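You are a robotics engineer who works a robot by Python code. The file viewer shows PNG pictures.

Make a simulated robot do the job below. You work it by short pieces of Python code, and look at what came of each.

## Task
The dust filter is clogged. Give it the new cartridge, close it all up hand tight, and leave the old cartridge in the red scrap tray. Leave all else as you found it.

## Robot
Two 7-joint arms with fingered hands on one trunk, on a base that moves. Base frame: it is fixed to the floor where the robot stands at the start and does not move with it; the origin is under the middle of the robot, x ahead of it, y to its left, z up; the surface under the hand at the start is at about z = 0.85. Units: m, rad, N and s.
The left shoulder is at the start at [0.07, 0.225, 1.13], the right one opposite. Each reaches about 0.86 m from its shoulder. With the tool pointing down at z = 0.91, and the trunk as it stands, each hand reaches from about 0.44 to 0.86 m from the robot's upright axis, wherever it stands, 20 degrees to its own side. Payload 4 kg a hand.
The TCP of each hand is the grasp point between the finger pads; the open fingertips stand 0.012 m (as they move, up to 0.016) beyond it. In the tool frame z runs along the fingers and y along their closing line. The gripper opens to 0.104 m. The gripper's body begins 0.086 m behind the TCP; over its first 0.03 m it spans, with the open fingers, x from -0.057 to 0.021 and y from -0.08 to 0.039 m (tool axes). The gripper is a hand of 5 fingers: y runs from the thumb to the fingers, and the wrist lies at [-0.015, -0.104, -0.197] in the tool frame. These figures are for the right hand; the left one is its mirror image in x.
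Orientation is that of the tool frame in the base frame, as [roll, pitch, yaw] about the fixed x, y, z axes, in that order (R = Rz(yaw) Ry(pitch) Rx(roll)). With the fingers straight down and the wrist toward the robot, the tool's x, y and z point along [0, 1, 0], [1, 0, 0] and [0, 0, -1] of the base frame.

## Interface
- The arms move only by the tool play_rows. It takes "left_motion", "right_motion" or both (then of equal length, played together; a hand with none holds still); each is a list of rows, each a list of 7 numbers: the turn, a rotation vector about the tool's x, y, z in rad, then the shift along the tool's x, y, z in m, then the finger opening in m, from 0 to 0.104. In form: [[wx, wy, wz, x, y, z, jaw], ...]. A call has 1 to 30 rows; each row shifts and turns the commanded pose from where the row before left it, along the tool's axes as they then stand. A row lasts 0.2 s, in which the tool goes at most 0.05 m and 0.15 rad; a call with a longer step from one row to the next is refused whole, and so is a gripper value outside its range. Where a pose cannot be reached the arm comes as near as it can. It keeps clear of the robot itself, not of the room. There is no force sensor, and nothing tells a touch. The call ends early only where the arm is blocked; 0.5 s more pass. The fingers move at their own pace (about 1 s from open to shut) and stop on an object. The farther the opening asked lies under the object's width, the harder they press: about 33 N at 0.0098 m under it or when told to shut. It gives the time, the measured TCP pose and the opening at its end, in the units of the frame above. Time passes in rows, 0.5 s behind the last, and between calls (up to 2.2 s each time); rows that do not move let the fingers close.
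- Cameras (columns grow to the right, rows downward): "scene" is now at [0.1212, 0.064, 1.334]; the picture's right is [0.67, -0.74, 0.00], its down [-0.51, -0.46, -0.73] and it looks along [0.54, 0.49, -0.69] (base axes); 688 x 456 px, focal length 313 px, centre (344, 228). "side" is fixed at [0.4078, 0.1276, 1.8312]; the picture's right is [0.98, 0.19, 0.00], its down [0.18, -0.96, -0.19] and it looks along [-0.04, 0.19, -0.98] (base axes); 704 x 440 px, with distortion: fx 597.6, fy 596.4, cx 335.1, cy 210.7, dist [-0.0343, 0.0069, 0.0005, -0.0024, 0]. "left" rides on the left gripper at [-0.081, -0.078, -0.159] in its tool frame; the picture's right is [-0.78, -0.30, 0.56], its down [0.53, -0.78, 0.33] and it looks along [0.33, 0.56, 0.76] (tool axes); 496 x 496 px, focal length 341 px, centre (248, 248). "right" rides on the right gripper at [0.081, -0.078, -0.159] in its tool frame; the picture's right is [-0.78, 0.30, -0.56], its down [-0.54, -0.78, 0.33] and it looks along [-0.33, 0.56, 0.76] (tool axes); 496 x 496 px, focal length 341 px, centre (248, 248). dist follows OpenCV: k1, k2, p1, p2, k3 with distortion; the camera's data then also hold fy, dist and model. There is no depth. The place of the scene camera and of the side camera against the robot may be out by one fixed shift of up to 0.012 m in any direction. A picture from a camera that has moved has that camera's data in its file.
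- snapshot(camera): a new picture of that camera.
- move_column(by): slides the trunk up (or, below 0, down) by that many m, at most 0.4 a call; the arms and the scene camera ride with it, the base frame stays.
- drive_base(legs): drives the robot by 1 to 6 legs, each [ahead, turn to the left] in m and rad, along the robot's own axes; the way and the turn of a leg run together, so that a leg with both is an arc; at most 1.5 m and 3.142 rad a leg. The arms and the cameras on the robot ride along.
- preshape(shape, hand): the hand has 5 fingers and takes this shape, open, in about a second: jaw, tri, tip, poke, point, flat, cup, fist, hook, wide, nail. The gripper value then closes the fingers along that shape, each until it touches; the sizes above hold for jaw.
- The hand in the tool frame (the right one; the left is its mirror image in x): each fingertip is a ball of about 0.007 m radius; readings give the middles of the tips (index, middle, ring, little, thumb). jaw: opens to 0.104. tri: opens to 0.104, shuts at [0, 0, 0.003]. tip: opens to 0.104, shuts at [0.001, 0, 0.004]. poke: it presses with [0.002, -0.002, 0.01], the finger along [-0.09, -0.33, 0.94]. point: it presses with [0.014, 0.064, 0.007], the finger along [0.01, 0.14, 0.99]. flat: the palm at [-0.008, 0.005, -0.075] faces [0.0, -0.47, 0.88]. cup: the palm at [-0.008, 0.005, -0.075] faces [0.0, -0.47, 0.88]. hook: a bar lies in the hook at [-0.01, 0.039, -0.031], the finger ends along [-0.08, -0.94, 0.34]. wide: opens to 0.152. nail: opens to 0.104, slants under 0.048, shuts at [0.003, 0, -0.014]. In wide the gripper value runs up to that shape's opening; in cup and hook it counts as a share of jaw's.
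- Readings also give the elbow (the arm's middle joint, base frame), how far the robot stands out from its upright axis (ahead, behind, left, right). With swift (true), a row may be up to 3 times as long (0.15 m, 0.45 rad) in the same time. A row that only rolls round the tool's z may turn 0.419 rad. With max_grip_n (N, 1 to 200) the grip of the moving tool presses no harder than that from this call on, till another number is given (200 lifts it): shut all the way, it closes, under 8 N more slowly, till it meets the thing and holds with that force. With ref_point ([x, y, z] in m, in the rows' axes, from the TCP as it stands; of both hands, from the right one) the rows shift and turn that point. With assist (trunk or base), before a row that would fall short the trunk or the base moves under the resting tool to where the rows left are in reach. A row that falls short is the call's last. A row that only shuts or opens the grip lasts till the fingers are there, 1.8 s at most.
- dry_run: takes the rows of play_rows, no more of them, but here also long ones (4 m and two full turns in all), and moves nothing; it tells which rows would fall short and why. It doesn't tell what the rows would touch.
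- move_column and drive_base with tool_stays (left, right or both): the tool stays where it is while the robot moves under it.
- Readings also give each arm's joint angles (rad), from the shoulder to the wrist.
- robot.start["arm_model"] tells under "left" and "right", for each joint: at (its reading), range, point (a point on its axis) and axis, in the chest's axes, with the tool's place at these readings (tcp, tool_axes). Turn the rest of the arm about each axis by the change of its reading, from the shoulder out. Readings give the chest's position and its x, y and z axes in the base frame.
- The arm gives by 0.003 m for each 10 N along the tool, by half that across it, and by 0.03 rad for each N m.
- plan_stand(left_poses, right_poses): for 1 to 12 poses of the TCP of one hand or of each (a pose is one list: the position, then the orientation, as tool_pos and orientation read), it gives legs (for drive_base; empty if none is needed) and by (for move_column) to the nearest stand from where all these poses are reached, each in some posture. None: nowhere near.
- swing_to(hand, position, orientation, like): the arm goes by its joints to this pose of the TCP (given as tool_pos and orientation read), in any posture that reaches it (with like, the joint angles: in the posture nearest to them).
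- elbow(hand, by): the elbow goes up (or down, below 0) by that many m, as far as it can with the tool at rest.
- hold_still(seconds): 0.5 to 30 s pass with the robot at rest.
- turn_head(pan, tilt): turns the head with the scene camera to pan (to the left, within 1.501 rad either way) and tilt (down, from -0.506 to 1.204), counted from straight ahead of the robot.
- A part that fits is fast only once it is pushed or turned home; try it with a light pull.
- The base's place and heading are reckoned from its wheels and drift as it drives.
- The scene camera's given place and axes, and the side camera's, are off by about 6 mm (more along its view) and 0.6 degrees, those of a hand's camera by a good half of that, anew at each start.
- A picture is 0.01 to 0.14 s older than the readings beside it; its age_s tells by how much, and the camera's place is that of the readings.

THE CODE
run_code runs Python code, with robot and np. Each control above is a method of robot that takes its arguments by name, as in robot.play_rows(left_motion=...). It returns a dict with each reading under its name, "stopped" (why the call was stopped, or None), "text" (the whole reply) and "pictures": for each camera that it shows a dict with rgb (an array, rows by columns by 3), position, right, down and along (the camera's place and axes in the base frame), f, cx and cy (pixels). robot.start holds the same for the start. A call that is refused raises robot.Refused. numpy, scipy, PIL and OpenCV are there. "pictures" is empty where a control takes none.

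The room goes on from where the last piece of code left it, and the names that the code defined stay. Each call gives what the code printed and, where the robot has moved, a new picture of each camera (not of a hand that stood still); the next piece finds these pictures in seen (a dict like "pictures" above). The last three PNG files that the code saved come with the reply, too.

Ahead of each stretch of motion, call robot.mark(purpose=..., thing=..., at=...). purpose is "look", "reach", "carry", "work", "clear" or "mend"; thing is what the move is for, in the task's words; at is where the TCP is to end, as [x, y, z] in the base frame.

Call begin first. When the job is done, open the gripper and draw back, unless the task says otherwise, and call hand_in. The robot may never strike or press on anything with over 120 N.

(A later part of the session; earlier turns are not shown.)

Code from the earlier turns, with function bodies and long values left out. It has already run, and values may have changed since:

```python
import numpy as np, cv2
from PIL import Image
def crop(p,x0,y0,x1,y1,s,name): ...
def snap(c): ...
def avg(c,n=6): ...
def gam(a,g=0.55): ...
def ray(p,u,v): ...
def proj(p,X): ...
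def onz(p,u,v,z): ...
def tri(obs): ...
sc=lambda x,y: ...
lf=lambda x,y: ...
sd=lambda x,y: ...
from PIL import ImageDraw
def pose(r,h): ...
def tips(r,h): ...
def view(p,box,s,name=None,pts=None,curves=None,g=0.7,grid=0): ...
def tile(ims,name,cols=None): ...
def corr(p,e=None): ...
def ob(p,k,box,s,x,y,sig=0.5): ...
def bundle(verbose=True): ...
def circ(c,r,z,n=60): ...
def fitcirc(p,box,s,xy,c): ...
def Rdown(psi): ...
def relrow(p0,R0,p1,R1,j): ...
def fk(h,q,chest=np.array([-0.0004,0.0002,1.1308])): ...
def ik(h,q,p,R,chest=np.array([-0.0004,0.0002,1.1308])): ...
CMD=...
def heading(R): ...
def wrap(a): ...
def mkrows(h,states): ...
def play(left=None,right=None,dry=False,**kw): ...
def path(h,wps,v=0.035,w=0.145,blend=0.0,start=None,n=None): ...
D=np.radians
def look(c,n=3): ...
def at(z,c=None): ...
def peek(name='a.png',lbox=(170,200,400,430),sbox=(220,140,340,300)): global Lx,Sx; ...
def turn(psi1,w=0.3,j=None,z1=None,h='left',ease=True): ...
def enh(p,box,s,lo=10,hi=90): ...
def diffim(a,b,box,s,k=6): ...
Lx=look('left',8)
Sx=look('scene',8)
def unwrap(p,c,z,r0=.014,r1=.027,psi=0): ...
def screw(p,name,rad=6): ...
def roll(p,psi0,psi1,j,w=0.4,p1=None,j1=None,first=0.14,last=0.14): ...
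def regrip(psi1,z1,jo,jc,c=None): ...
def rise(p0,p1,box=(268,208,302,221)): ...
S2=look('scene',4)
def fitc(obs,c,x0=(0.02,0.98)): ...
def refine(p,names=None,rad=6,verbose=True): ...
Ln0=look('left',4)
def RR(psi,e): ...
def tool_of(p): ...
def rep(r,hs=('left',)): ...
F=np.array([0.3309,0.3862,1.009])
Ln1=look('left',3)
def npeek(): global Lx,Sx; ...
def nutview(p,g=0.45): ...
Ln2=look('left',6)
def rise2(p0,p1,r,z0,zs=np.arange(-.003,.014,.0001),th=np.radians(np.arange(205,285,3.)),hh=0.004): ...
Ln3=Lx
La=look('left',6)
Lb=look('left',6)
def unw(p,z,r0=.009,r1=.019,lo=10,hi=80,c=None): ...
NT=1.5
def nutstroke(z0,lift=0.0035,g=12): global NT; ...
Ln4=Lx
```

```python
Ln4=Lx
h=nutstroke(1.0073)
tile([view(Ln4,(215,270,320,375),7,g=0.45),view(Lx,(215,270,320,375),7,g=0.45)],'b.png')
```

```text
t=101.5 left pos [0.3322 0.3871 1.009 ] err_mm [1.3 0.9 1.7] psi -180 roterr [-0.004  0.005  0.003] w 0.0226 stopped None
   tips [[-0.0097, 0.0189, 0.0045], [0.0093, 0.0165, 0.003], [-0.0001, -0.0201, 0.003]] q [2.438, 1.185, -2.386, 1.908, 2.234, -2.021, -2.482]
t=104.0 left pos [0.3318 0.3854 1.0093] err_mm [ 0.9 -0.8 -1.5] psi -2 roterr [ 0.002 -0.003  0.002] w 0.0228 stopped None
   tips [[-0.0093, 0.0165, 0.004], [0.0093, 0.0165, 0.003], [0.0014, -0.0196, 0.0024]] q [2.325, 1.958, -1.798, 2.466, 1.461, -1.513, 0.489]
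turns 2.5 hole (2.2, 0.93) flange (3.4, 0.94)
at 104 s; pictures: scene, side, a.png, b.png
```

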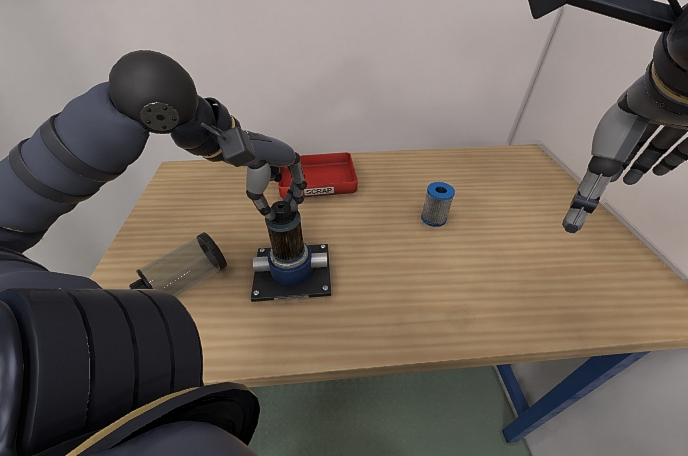

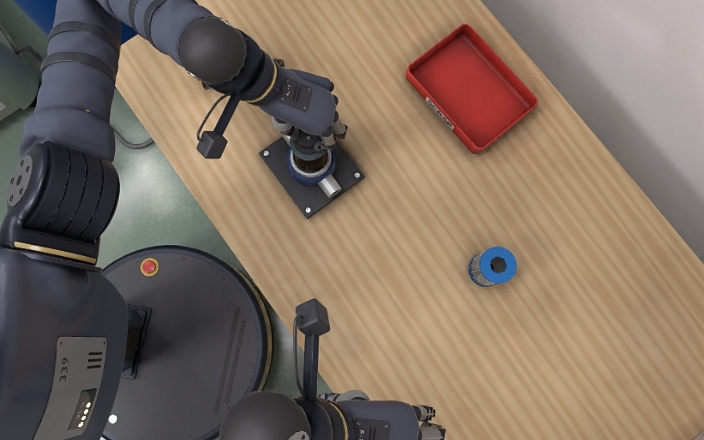

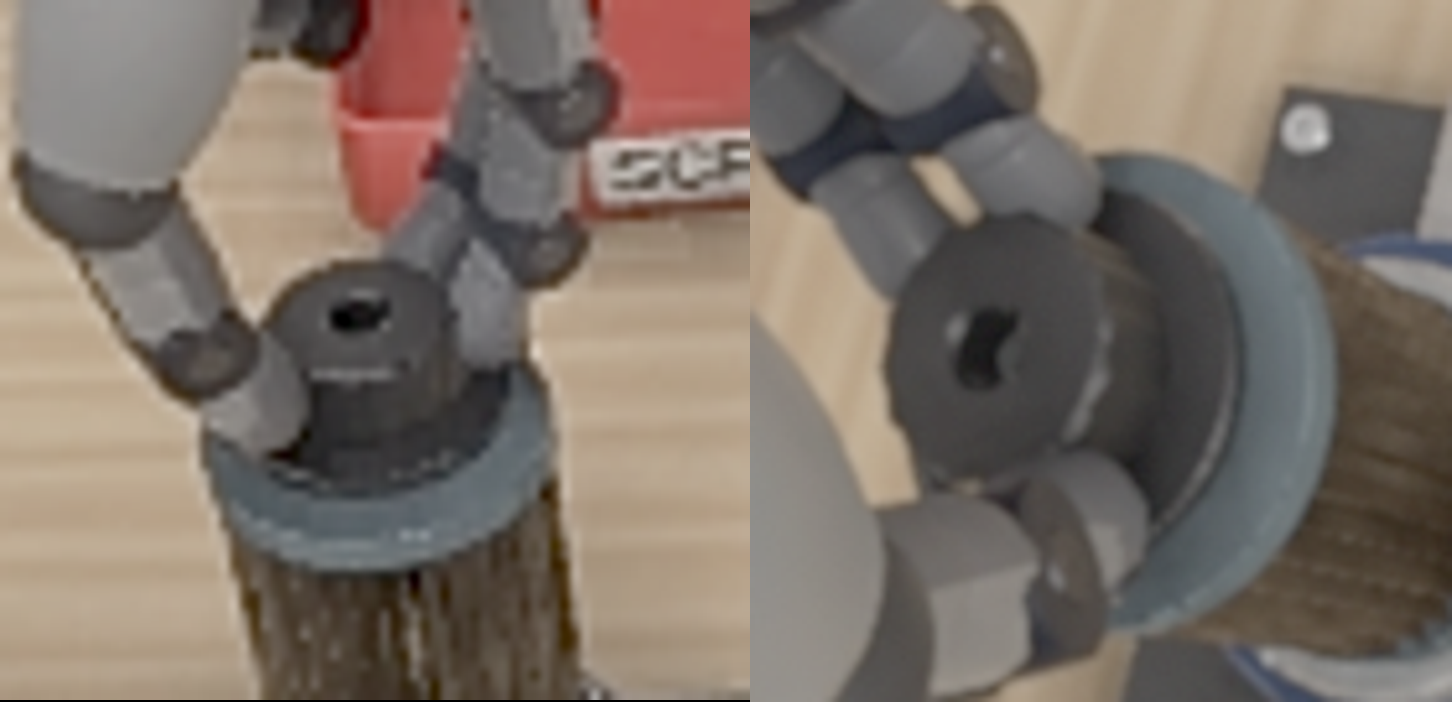

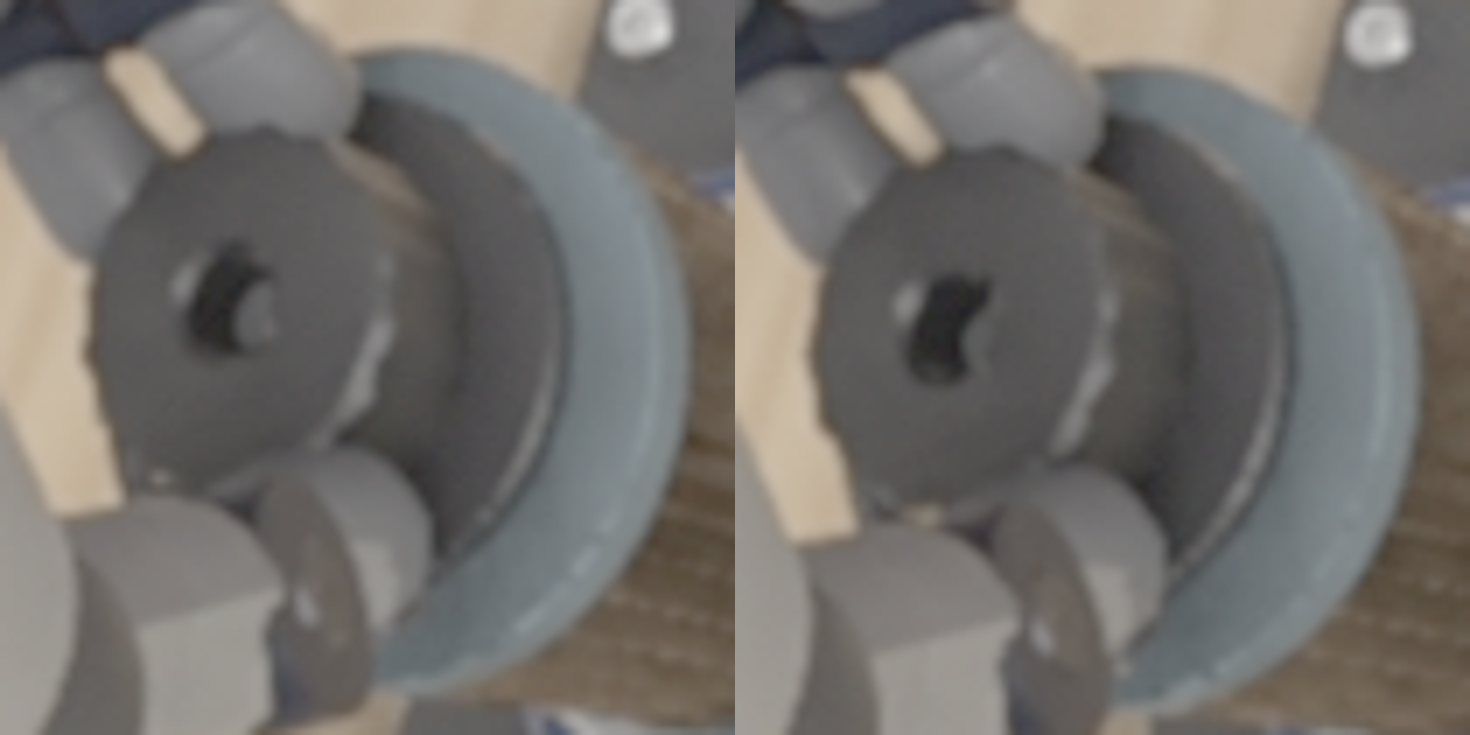

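```python
Ln4=Lx
h=nutstroke(1.0078,lift=0.005)
tile([view(Ln4,(215,270,320,375),7,g=0.45),view(Lx,(215,270,320,375),7,g=0.45)],'b.png')
```

```text
t=109.0 left pos [0.3318 0.3871 1.0078] err_mm [0.9 0.9 0. ] psi -180 roterr [-0.001  0.006  0.003] w 0.0272 stopped None
   tips [[-0.0092, 0.0191, 0.0037], [0.0087, 0.0227, 0.0033], [0.0003, -0.0199, 0.0032]] q [2.447, 1.18, -2.396, 1.908, 2.238, -2.019, -2.484]
t=111.5 left pos [0.3317 0.3863 1.0107] err_mm [ 0.8  0.1 -2.1] psi -2 roterr [-0.001 -0.001  0.004] w 0.0196 stopped None
   tips [[-0.0097, 0.0163, 0.003], [0.0087, 0.0168, 0.0031], [0.0011, -0.0192, 0.0033]] q [2.332, 1.958, -1.799, 2.463, 1.466, -1.52, 0.489]
turns 3.0 hole (2.7, 0.89) flange (2.8, 0.94)
at 111 s; pictures: scene, left, side, a.png, b.png
```

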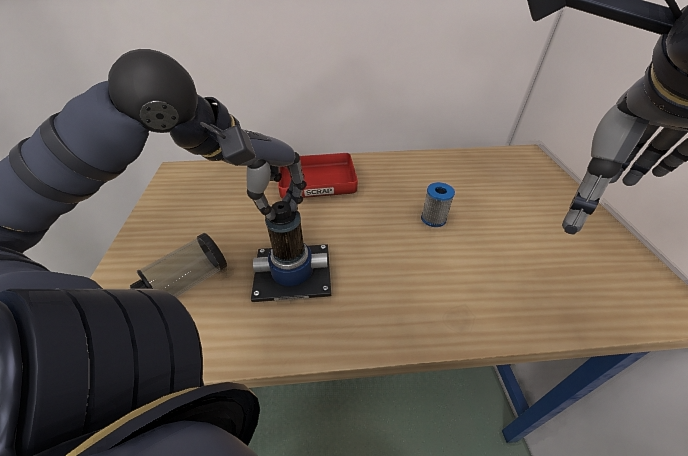

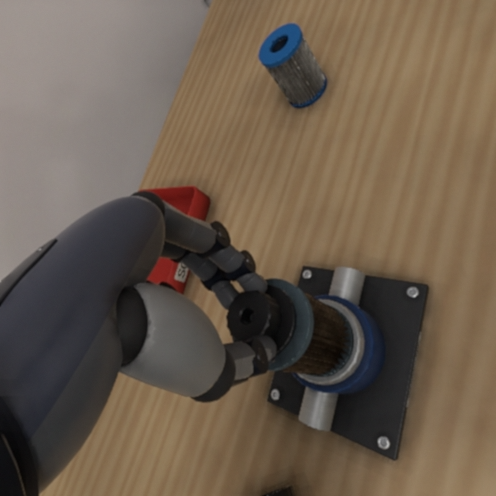

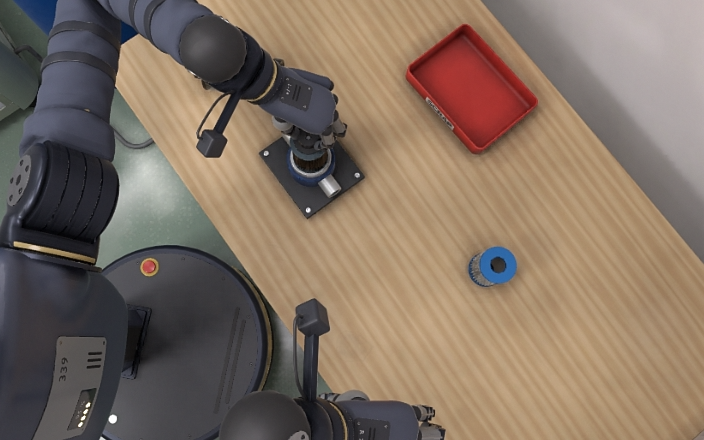

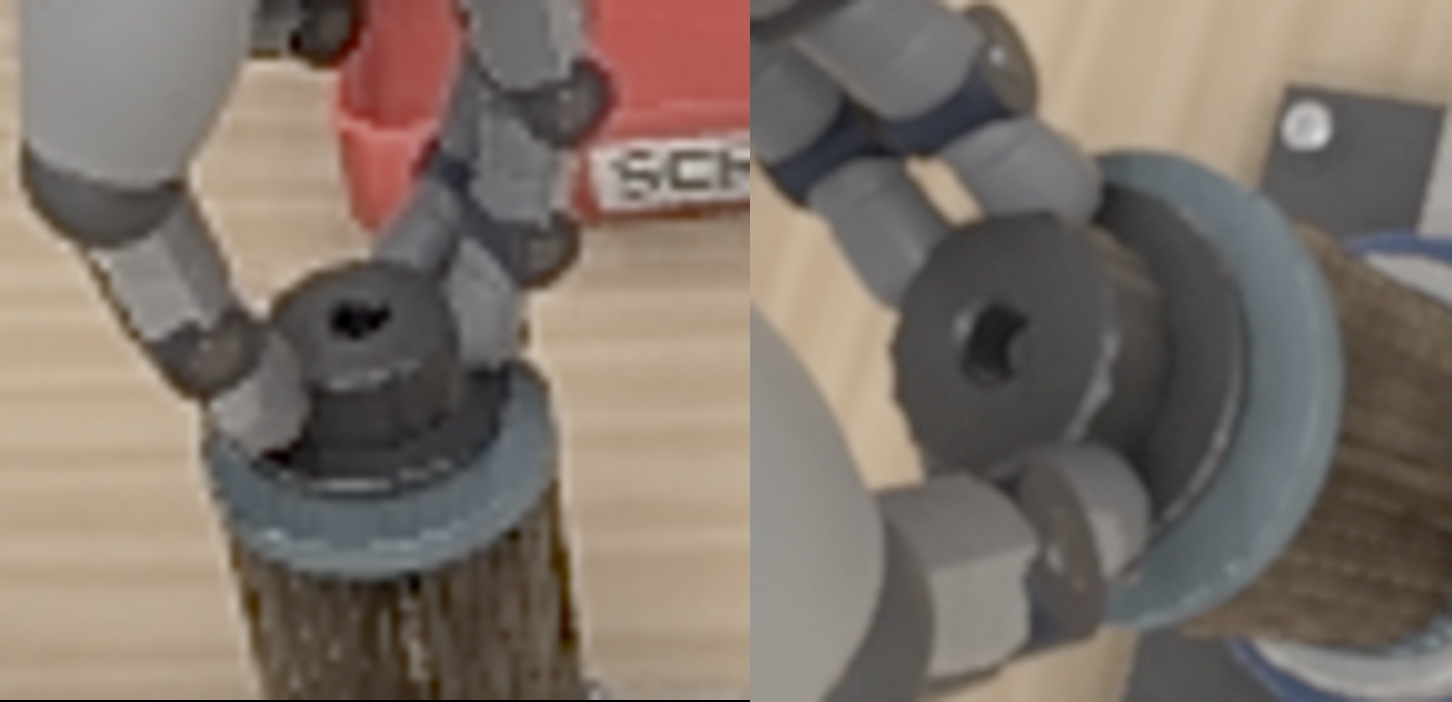

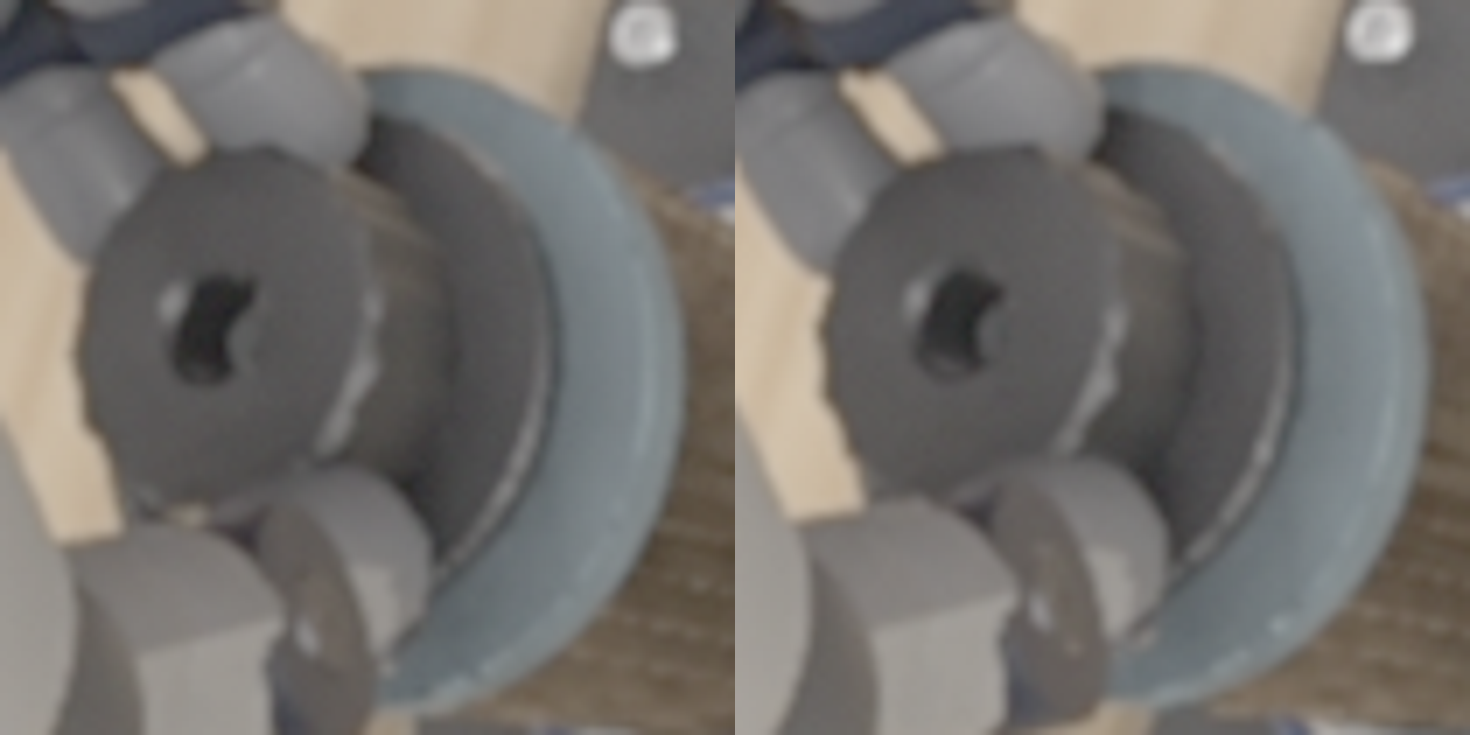

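```python
Ln4=Lx
h=nutstroke(1.0082,lift=0.005)
if h is not None and h<4.6:
    Ln4=Lx; h=nutstroke(1.0087,lift=0.005)
tile([view(Ln4,(215,270,320,375),7,g=0.45),view(Lx,(215,270,320,375),7,g=0.45)],'b.png')
```

```text
t=116.0 left pos [0.3311 0.386  1.0095] err_mm [ 0.2 -0.2  1.3] psi -180 roterr [-0.     0.006  0.003] w 0.0243 stopped None
   tips [[-0.0091, 0.0185, 0.0049], [0.0092, 0.0221, 0.0036], [-0.0004, -0.0211, 0.0028]] q [2.459, 1.178, -2.412, 1.909, 2.239, -2.016, -2.485]
t=118.6 left pos [0.3307 0.3861 1.0109] err_mm [-0.2 -0.1 -2.3] psi -2 roterr [ 0.002 -0.002  0.006] w 0.0224 stopped None
   tips [[-0.009, 0.0166, 0.0041], [0.0086, 0.0183, 0.0031], [0.0011, -0.0189, 0.0027]] q [2.342, 1.955, -1.803, 2.466, 1.464, -1.527, 0.492]
turns 3.5 hole (3.4, 0.91) flange (3.5, 0.92)
t=123.5 left pos [0.3301 0.3845 1.0091] err_mm [-0.8 -1.7  0.4] psi -180 roterr [0.001 0.004 0.005] w 0.0247 stopped None
   tips [[-0.0088, 0.0194, 0.0043], [0.0087, 0.0225, 0.0042], [-0.0002, -0.0201, 0.003]] q [2.454, 1.18, -2.403, 1.913, 2.239, -2.016, -2.48]
t=125.9 left pos [0.3318 0.3877 1.011 ] err_mm [ 0.9  1.5 -2.7] psi -2 roterr [-0.005 -0.002  0.006] w 0.0228 stopped None
   tips [[-0.0083, 0.0179, 0.0044], [0.0085, 0.0181, 0.0025], [0.0013, -0.0195, 0.0038]] q [2.367, 1.972, -1.833, 2.466, 1.454, -1.529, 0.482]
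turns 4.0 hole (3.9, 0.94) flange (4.2, 0.9)
at 126 s; pictures: scene, left, side, a.png, b.png
```

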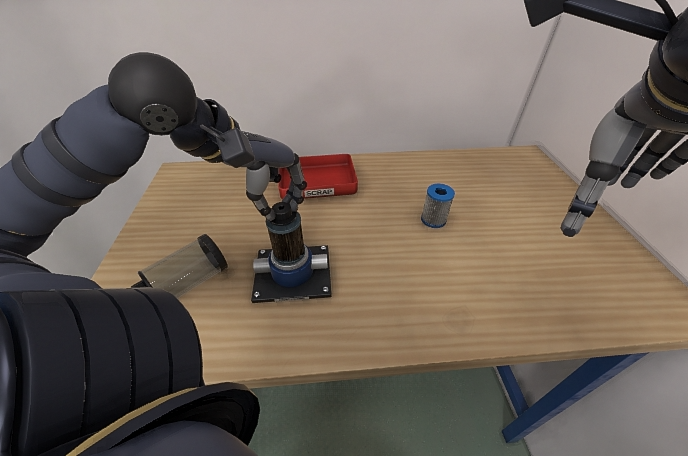

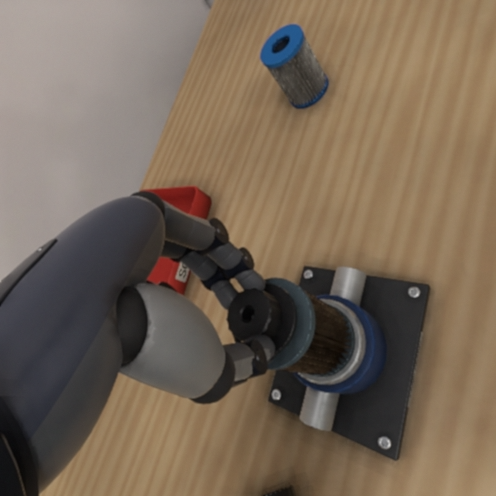

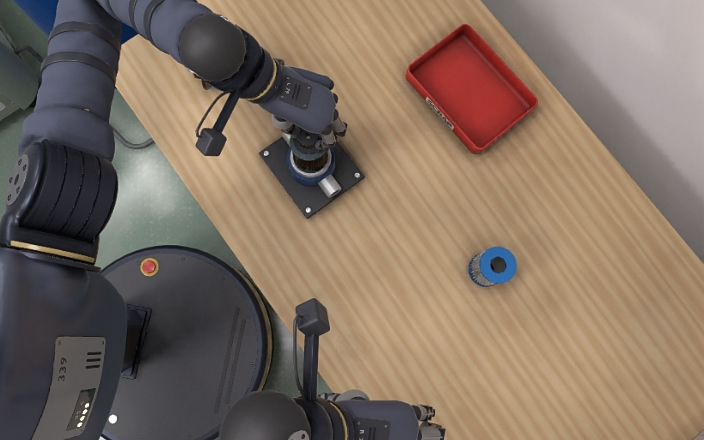

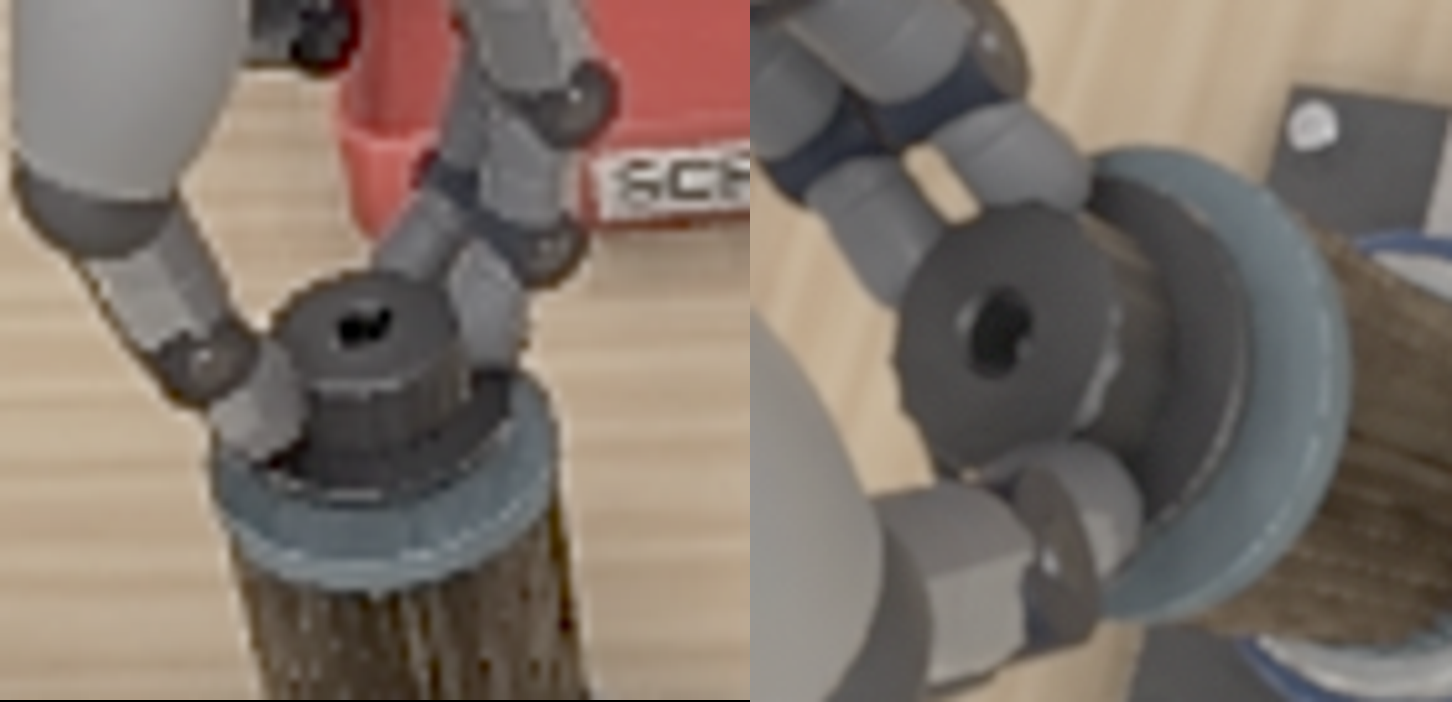

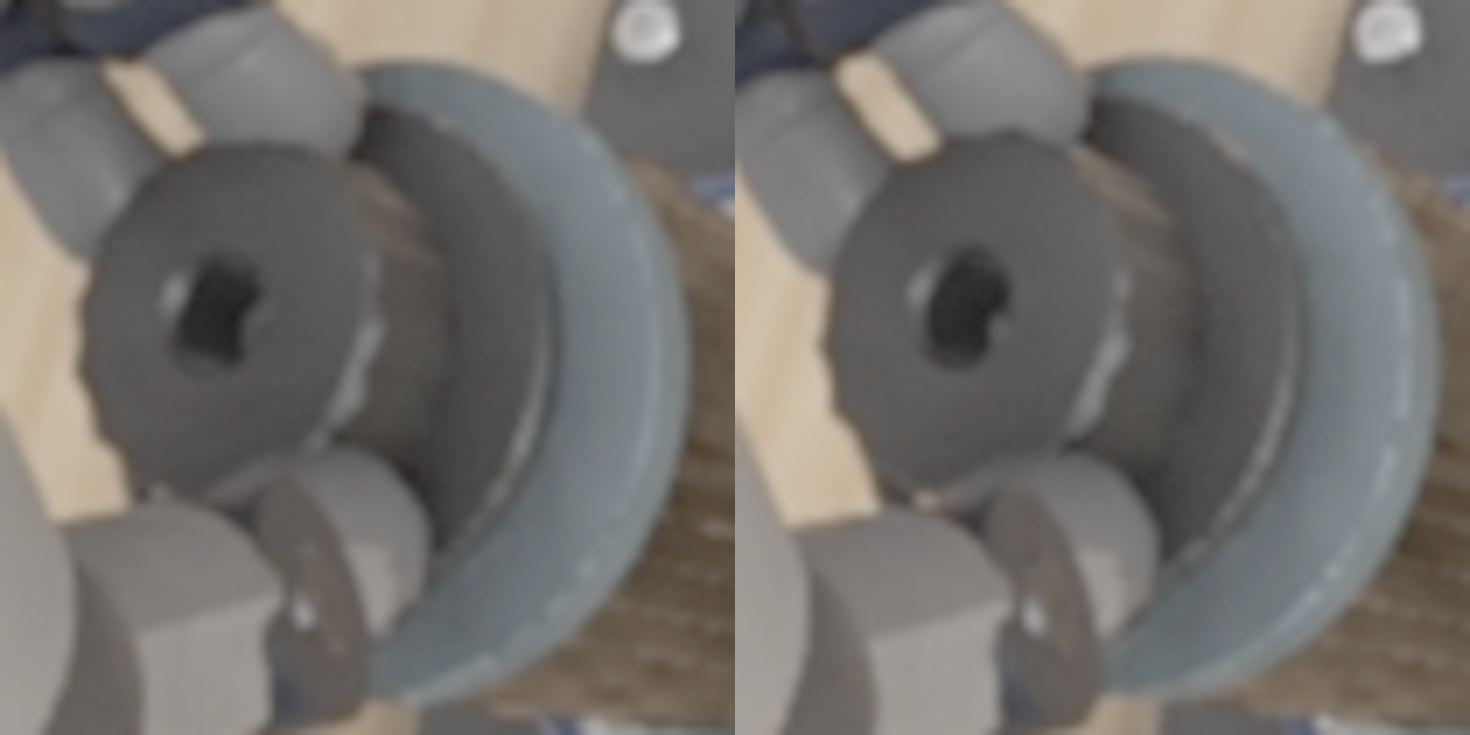

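```python
print(robot.dry_run(left_motion=[[0,0,D(14),0,0,0,0.043]]*14)['text'][:200])
def nutstroke(lift=0.005,g=12,a=-196,b=-1):
    global NT
    z0=1.0048+NT*0.001
    r=play(left=regrip(D(a),z0,0.043,0.0),max_grip_n=g)
    if r['stopped'] or r['left_gripper_width']<0.008: return None
    r=play(left=roll(at(z0),D(a),D(b),0.0,0.37,at(z0+lift))); NT+=(b-a)/360
    npeek(); zs=np.arange(NT*0.001-0.003,NT*0.001+0.007,.0001)
    a,b=rise2(S2,Sx,0.001,1.009,zs),rise2(S2,Sx,0.0225,0.992,zs); print('turns',round(NT,2),'hole',a,'flange',b)
    return (a[0]+b[0])/2
for k in range(3):
    Ln4=Lx; h=nutstroke()
    if h is None or abs(h-NT)>1.1: break
tile([view(Ln4,(215,270,320,375),7,g=0.45),view(Lx,(215,270,320,375),7,g=0.45)],'b.png')
```

```text
every row is in reach
left fingertips at the last pose, as now bent (base frame): [[0.318, 0.398, 1.01], [0.313, 0.381, 1.011], [0.328, 0.36, 1.079], [0.326, 0.348, 1.085], [0.35, 0.378, 1.011]]
t=130.6 left pos [0.3302 0.3862 1.0101] err_mm [-0.7  0.   1.3] psi -196 roterr [0.001 0.002 0.001] w 0.0222 stopped None
   tips [[-0.0092, 0.019, 0.005], [0.0085, 0.0234, 0.0045], [0.0005, -0.0222, 0.004]] q [2.517, 1.114, -2.478, 1.981, 2.155, -2.014, -2.721]
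t=133.3 left pos [0.3306 0.3854 1.0127] err_mm [-0.3 -0.8 -1.1] psi -1 roterr [ 0.001 -0.004 -0.001] w 0.0229 stopped None
   tips [[-0.0092, 0.0171, 0.0044], [0.0093, 0.0188, 0.0033], [0.002, -0.0192, 0.0028]] q [2.358, 1.958, -1.819, 2.47, 1.454, -1.531, 0.504]
turns 4.54 hole (8.3, 0.9) flange (7.9, 0.81)
at 133 s; pictures: scene, side, a.png, b.png
```

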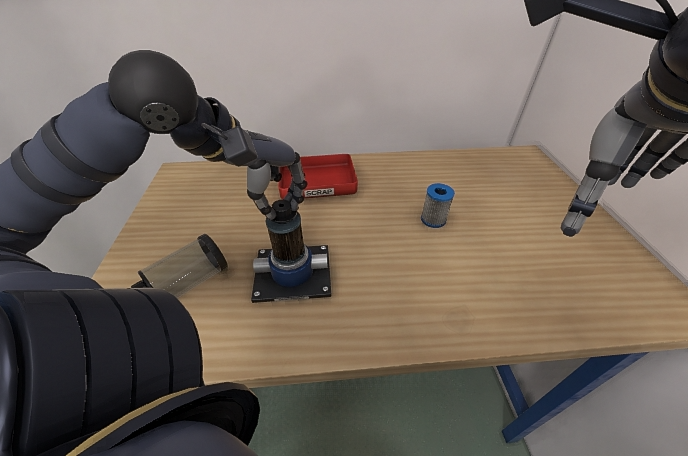

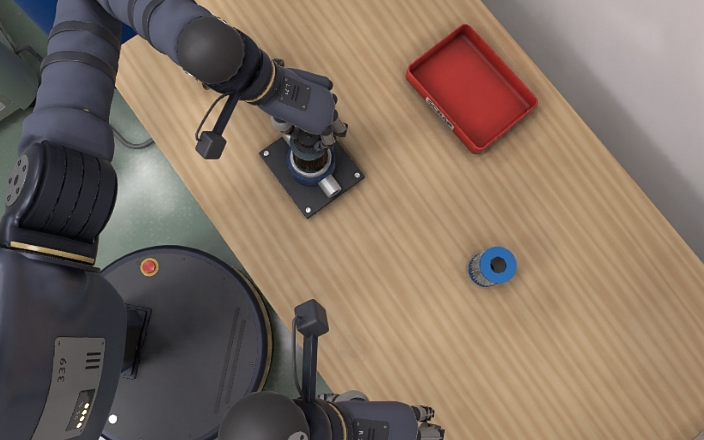

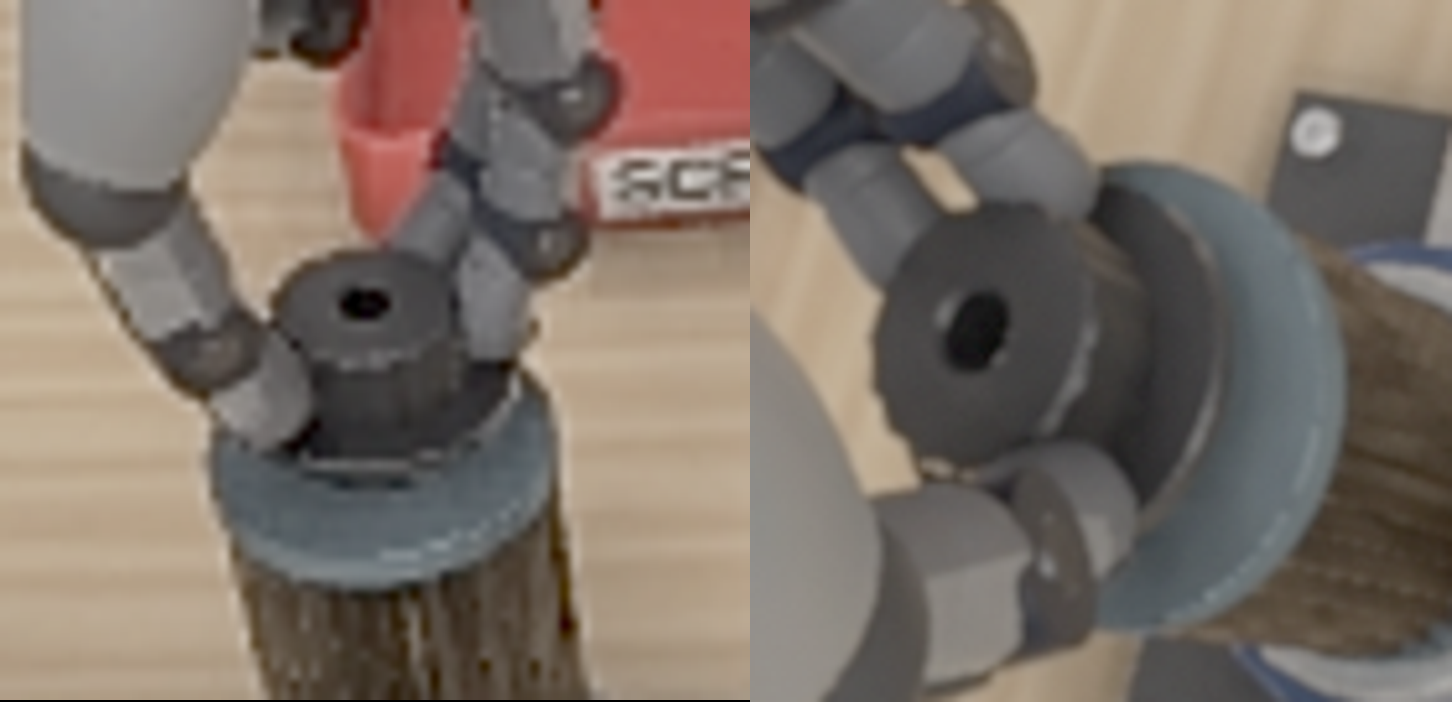

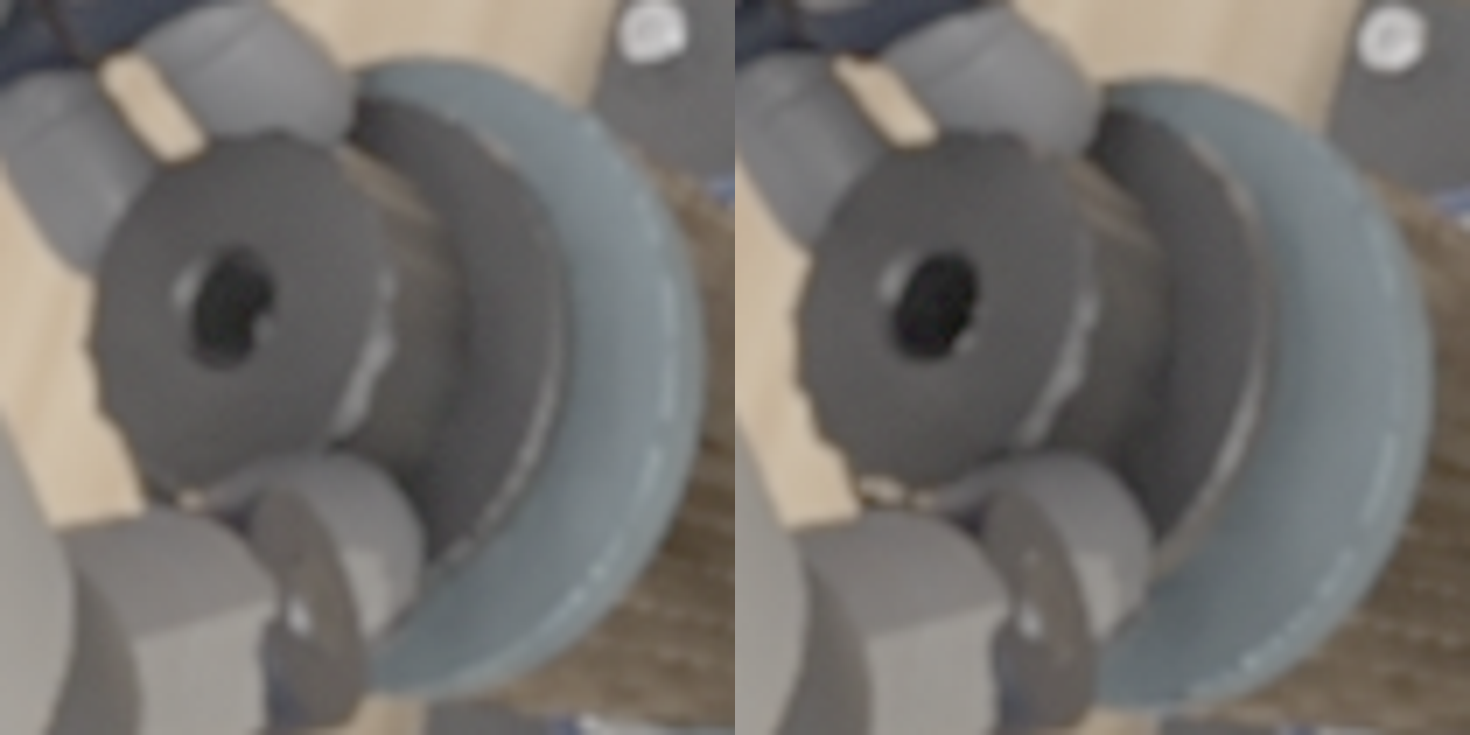

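```python
Lnfree=Lx
NUT=np.array([0.47,0.27])
robot.mark(purpose='carry',thing='cartridge nut',at=[NUT[0],NUT[1],0.867])
c=CMD['left']['psi']
r=play(left=[(at(z),c,0.) for z in (1.018,1.024,1.032,1.04,1.045)])
Lnup=look('left',4); Snup=look('scene',4); 
tile([view(corr(Snup),(245,155,320,245),8.5,g=0.55),view(corr(Lnup),(200,250,345,395),5.2,g=0.55)],'a.png')
tile([view(Lnfree,(215,270,320,375),7,g=0.45),view(Lnup,(215,270,320,375),7,g=0.45)],'b.png')
```

```text
t=134.7 left pos [0.3314 0.3868 1.0452] err_mm [0.5 0.6 0.2] psi -1 roterr [-0.001 -0.007  0.001] w 0.0225 stopped None
   tips [[-0.0092, 0.0171, 0.0044], [0.0093, 0.0188, 0.0033], [0.002, -0.0192, 0.0028]] q [2.379, 1.892, -1.731, 2.429, 1.538, -1.595, 0.525]
at 135 s; pictures: scene, left, side, a.png, b.png
```

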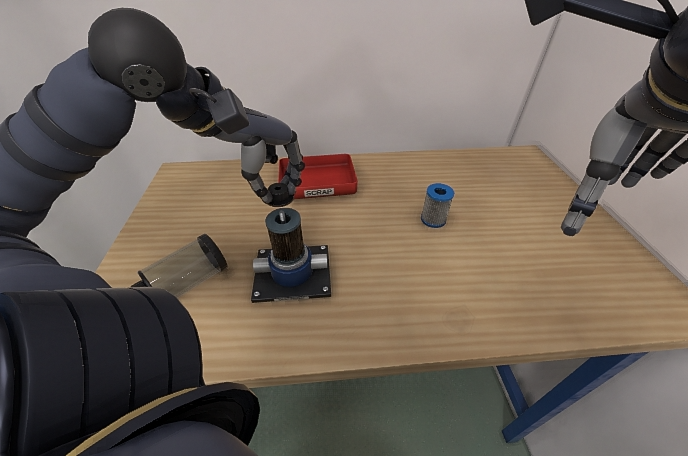

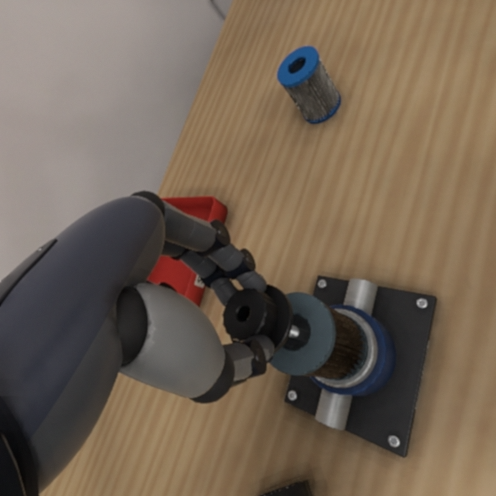

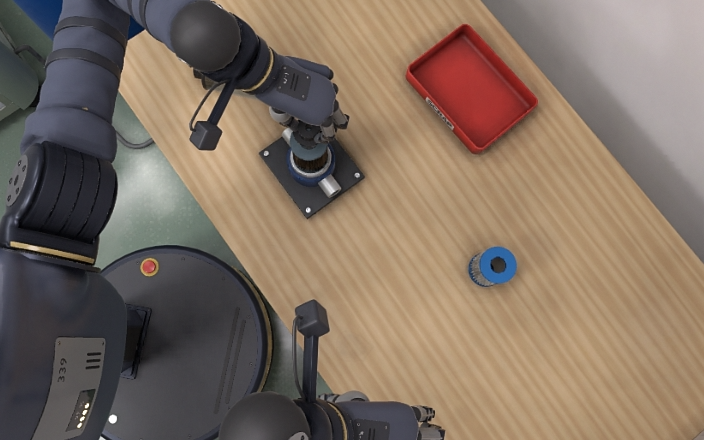

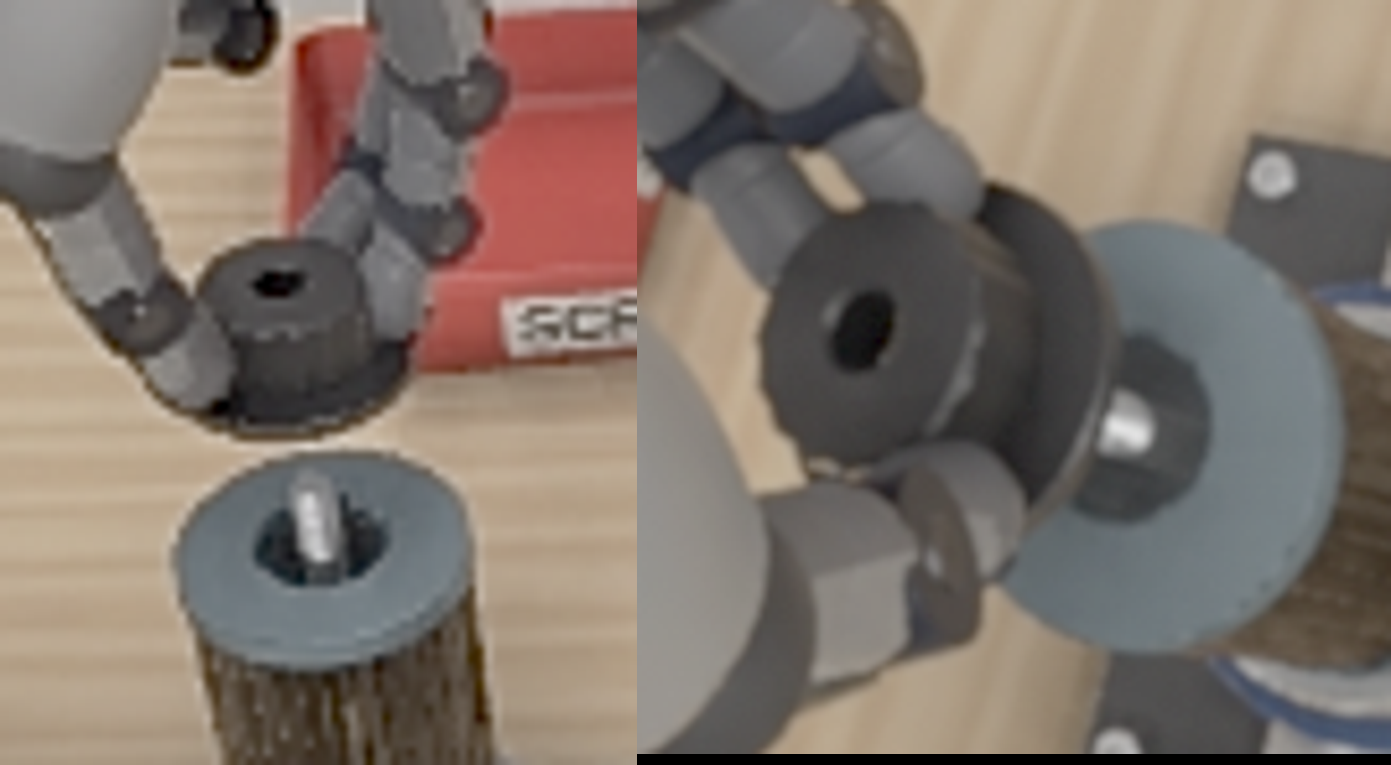

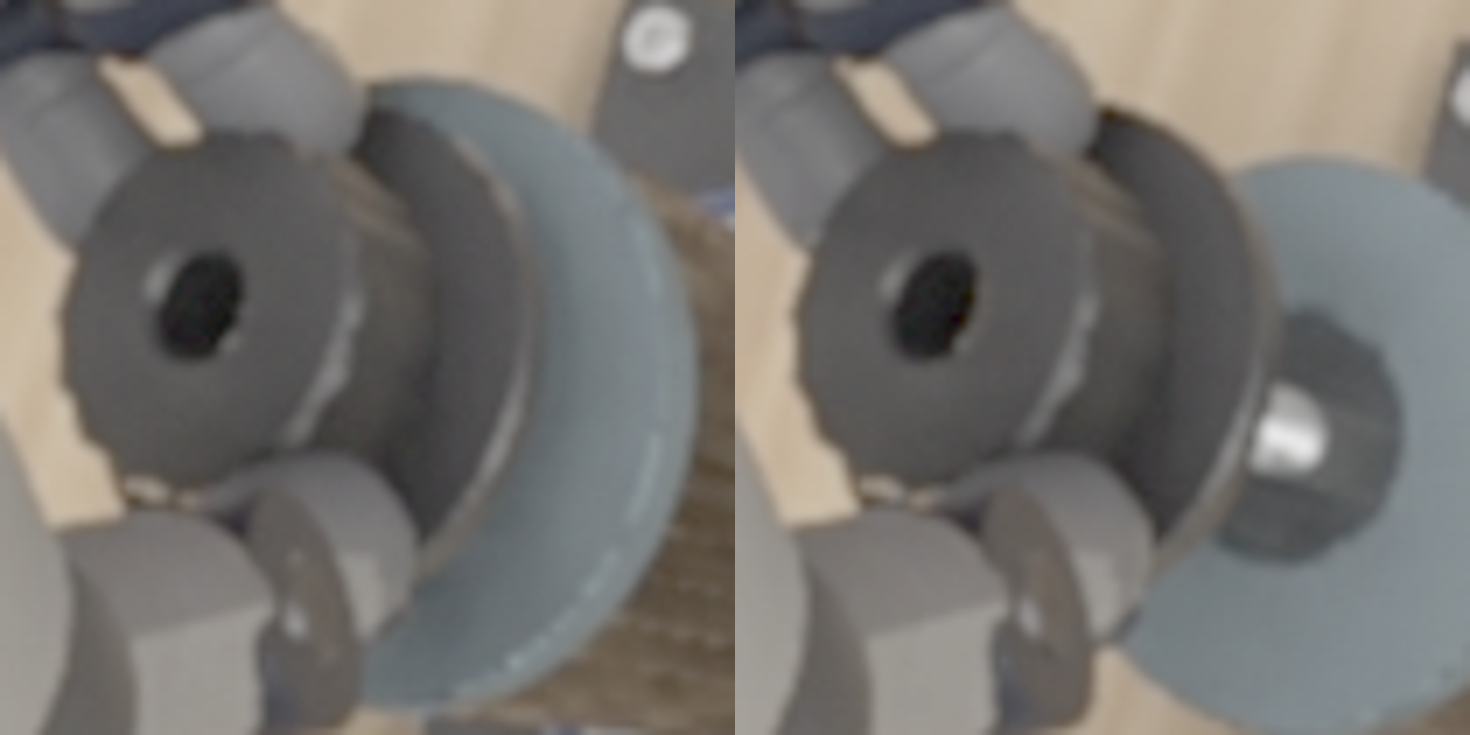

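```python
st=path('left',[([0.445,0.29,1.035],D(-15),0.),(at(0.96,NUT),D(-20),0.),(at(0.882,NUT),D(-20),0.)],v=0.024,blend=2)
st+=[(at(z,NUT),D(-20),0.) for z in (0.875,0.871,0.8685)]
play(left=st,dry=True)
r=play(left=st)
Lnd=look('left',4); Snd=look('scene',4)
uv=proj(corr(Snd),at(0.87,NUT))[0].astype(int)
tile([view(corr(Snd),(uv[0]-40,uv[1]-55,uv[0]+40,uv[1]+30),8.5,g=0.55,curves=[circ(NUT,.0225,.851)]),view(corr(Lnd),(215,270,320,375),7,g=0.55)],'a.png')
```

```text
every row is in reach
left fingertips at the last pose, as now bent (base frame): [[0.484, 0.254, 0.865], [0.492, 0.27, 0.866], [0.476, 0.293, 0.935], [0.479, 0.305, 0.939], [0.454, 0.277, 0.866]]
t=138.6 left pos [0.4699 0.2692 0.8678] err_mm [-0.1 -0.8 -0.7] psi -20 roterr [-0.001 -0.001  0.001] w 0.0225 stopped None
   tips [[-0.0092, 0.0171, 0.0044], [0.0093, 0.0188, 0.0033], [0.002, -0.0192, 0.0028]] q [1.806, 1.297, -2.077, 2.192, 0.998, -0.789, 0.787]
at 139 s; pictures: scene, left, side, a.png
```

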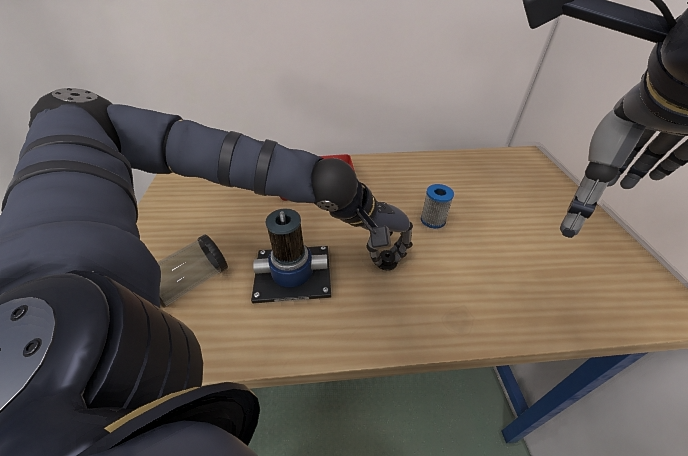

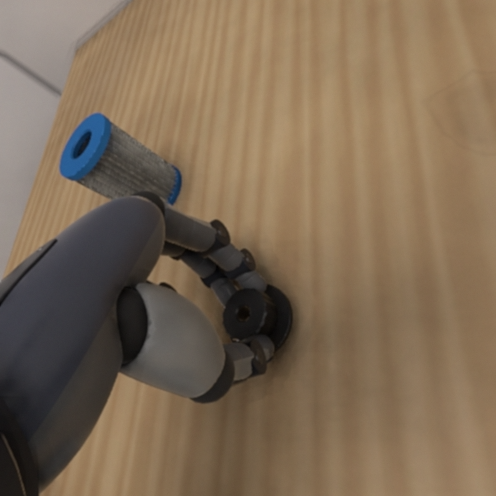

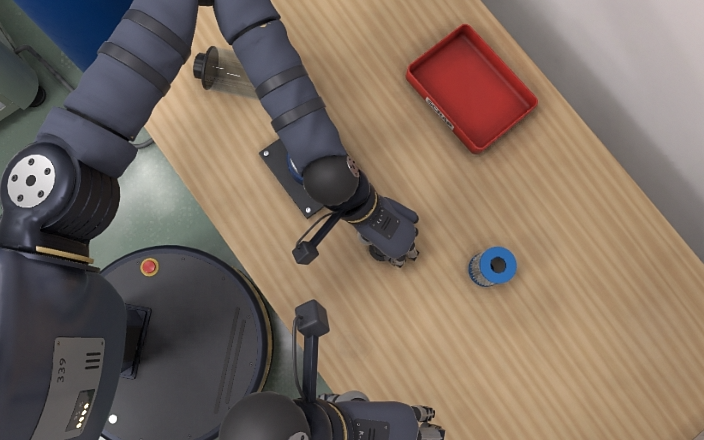

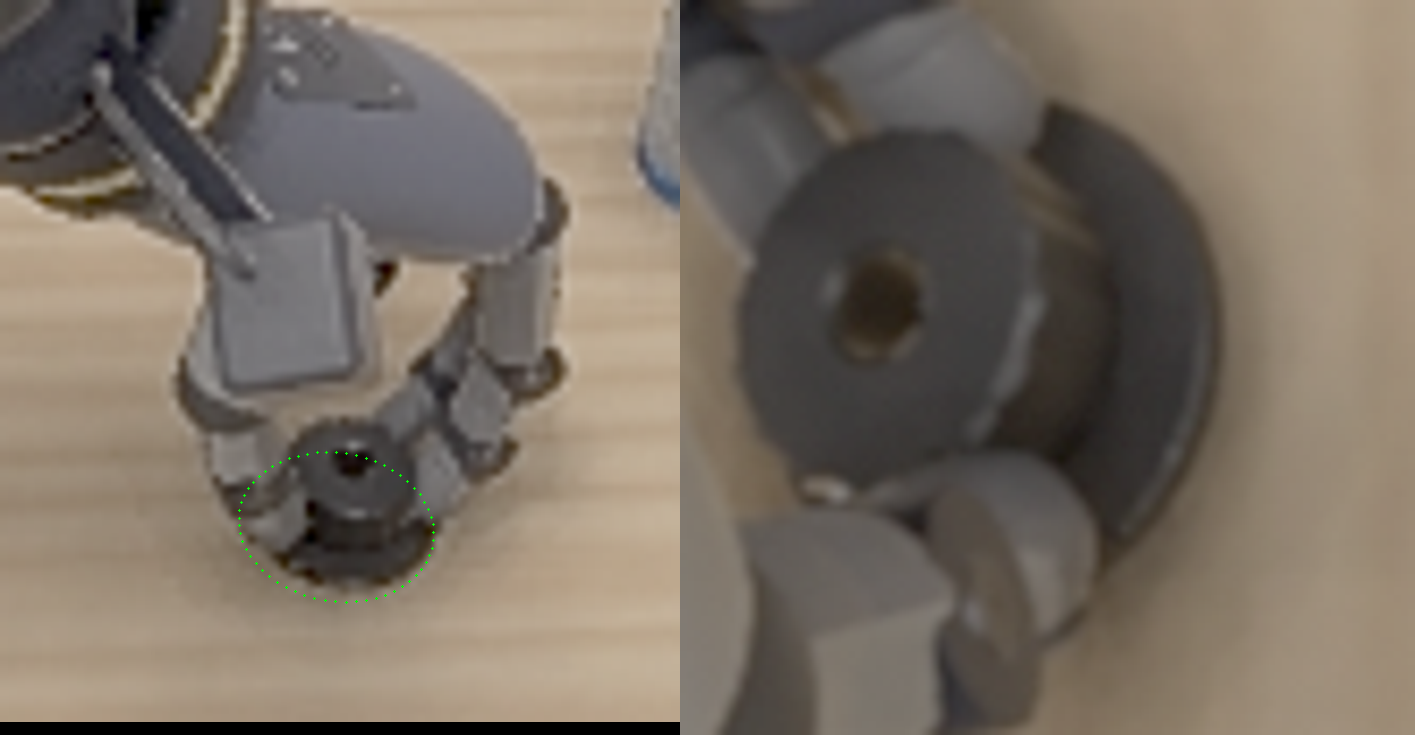

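```python
r=play(left=[(at(0.8665,NUT),D(-20),0.),(at(0.8665,NUT),D(-20),0.),(at(0.8665,NUT),D(-20),0.045)])
Lnd2=look('left',4)
robot.mark(purpose='reach',thing='old cartridge',at=list(at(0.972)))
st=path('left',[(at(0.90,NUT),D(-20),0.048),([0.455,0.282,1.0],D(-20),0.07),([0.41,0.32,1.045],D(-20),0.08),(at(1.045),D(-20),0.08),(at(0.98),D(-20),0.078)],v=0.03,blend=1.6)
st+=[(at(0.974),D(-20),0.074),(at(0.972),D(-20),0.072)]
r=play(left=st)
Lc0=look('left',4); Sc0=look('scene',4); Dc0=look('side',4)
q,t,R=refine(Lc0)
uv=proj(corr(Sc0),at(0.87,NUT))[0].astype(int)
tile([view(corr(Sc0),(235,165,335,295),6,g=0.6),view(q,(170,200,400,430),3.4,g=0.6,curves=[circ(F,.028,.988)]),view(corr(Sc0),(uv[0]-25,uv[1]-25,uv[0]+25,uv[1]+25),8,g=0.55,curves=[circ(NUT,.0225,.85)])],'a.png')
```

```text
t=140.4 left pos [0.4708 0.2692 0.8654] err_mm [ 0.8 -0.8 -1.1] psi -20 roterr [-0.001 -0.001  0.001] w 0.0452 stopped None
   tips [[-0.0092, 0.0303, 0.0035], [0.0088, 0.0287, 0.0029], [0.0002, -0.0318, 0.0033]] q [1.799, 1.297, -2.079, 2.19, 0.99, -0.784, 0.791]
t=144.1 left pos [0.3315 0.3864 0.9707] err_mm [ 0.6  0.2 -1.3] psi -20 roterr [-0.001 -0.001  0.001] w 0.0729 stopped None
   tips [[-0.0089, 0.0431, 0.005], [0.0095, 0.043, 0.0043], [-0.0001, -0.0433, 0.003]] q [2.285, 2.044, -1.906, 2.393, 1.553, -1.363, 0.056]
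screws ['front-left', 'front-right', 'back-left'] shift mm [ 1.4  1.7 -0.9] rot [-0.0028  0.0008 -0.0055] TCP [0.3318 0.3871 0.9714] cost 57.3
at 144 s; pictures: scene, left, side, a.png
```

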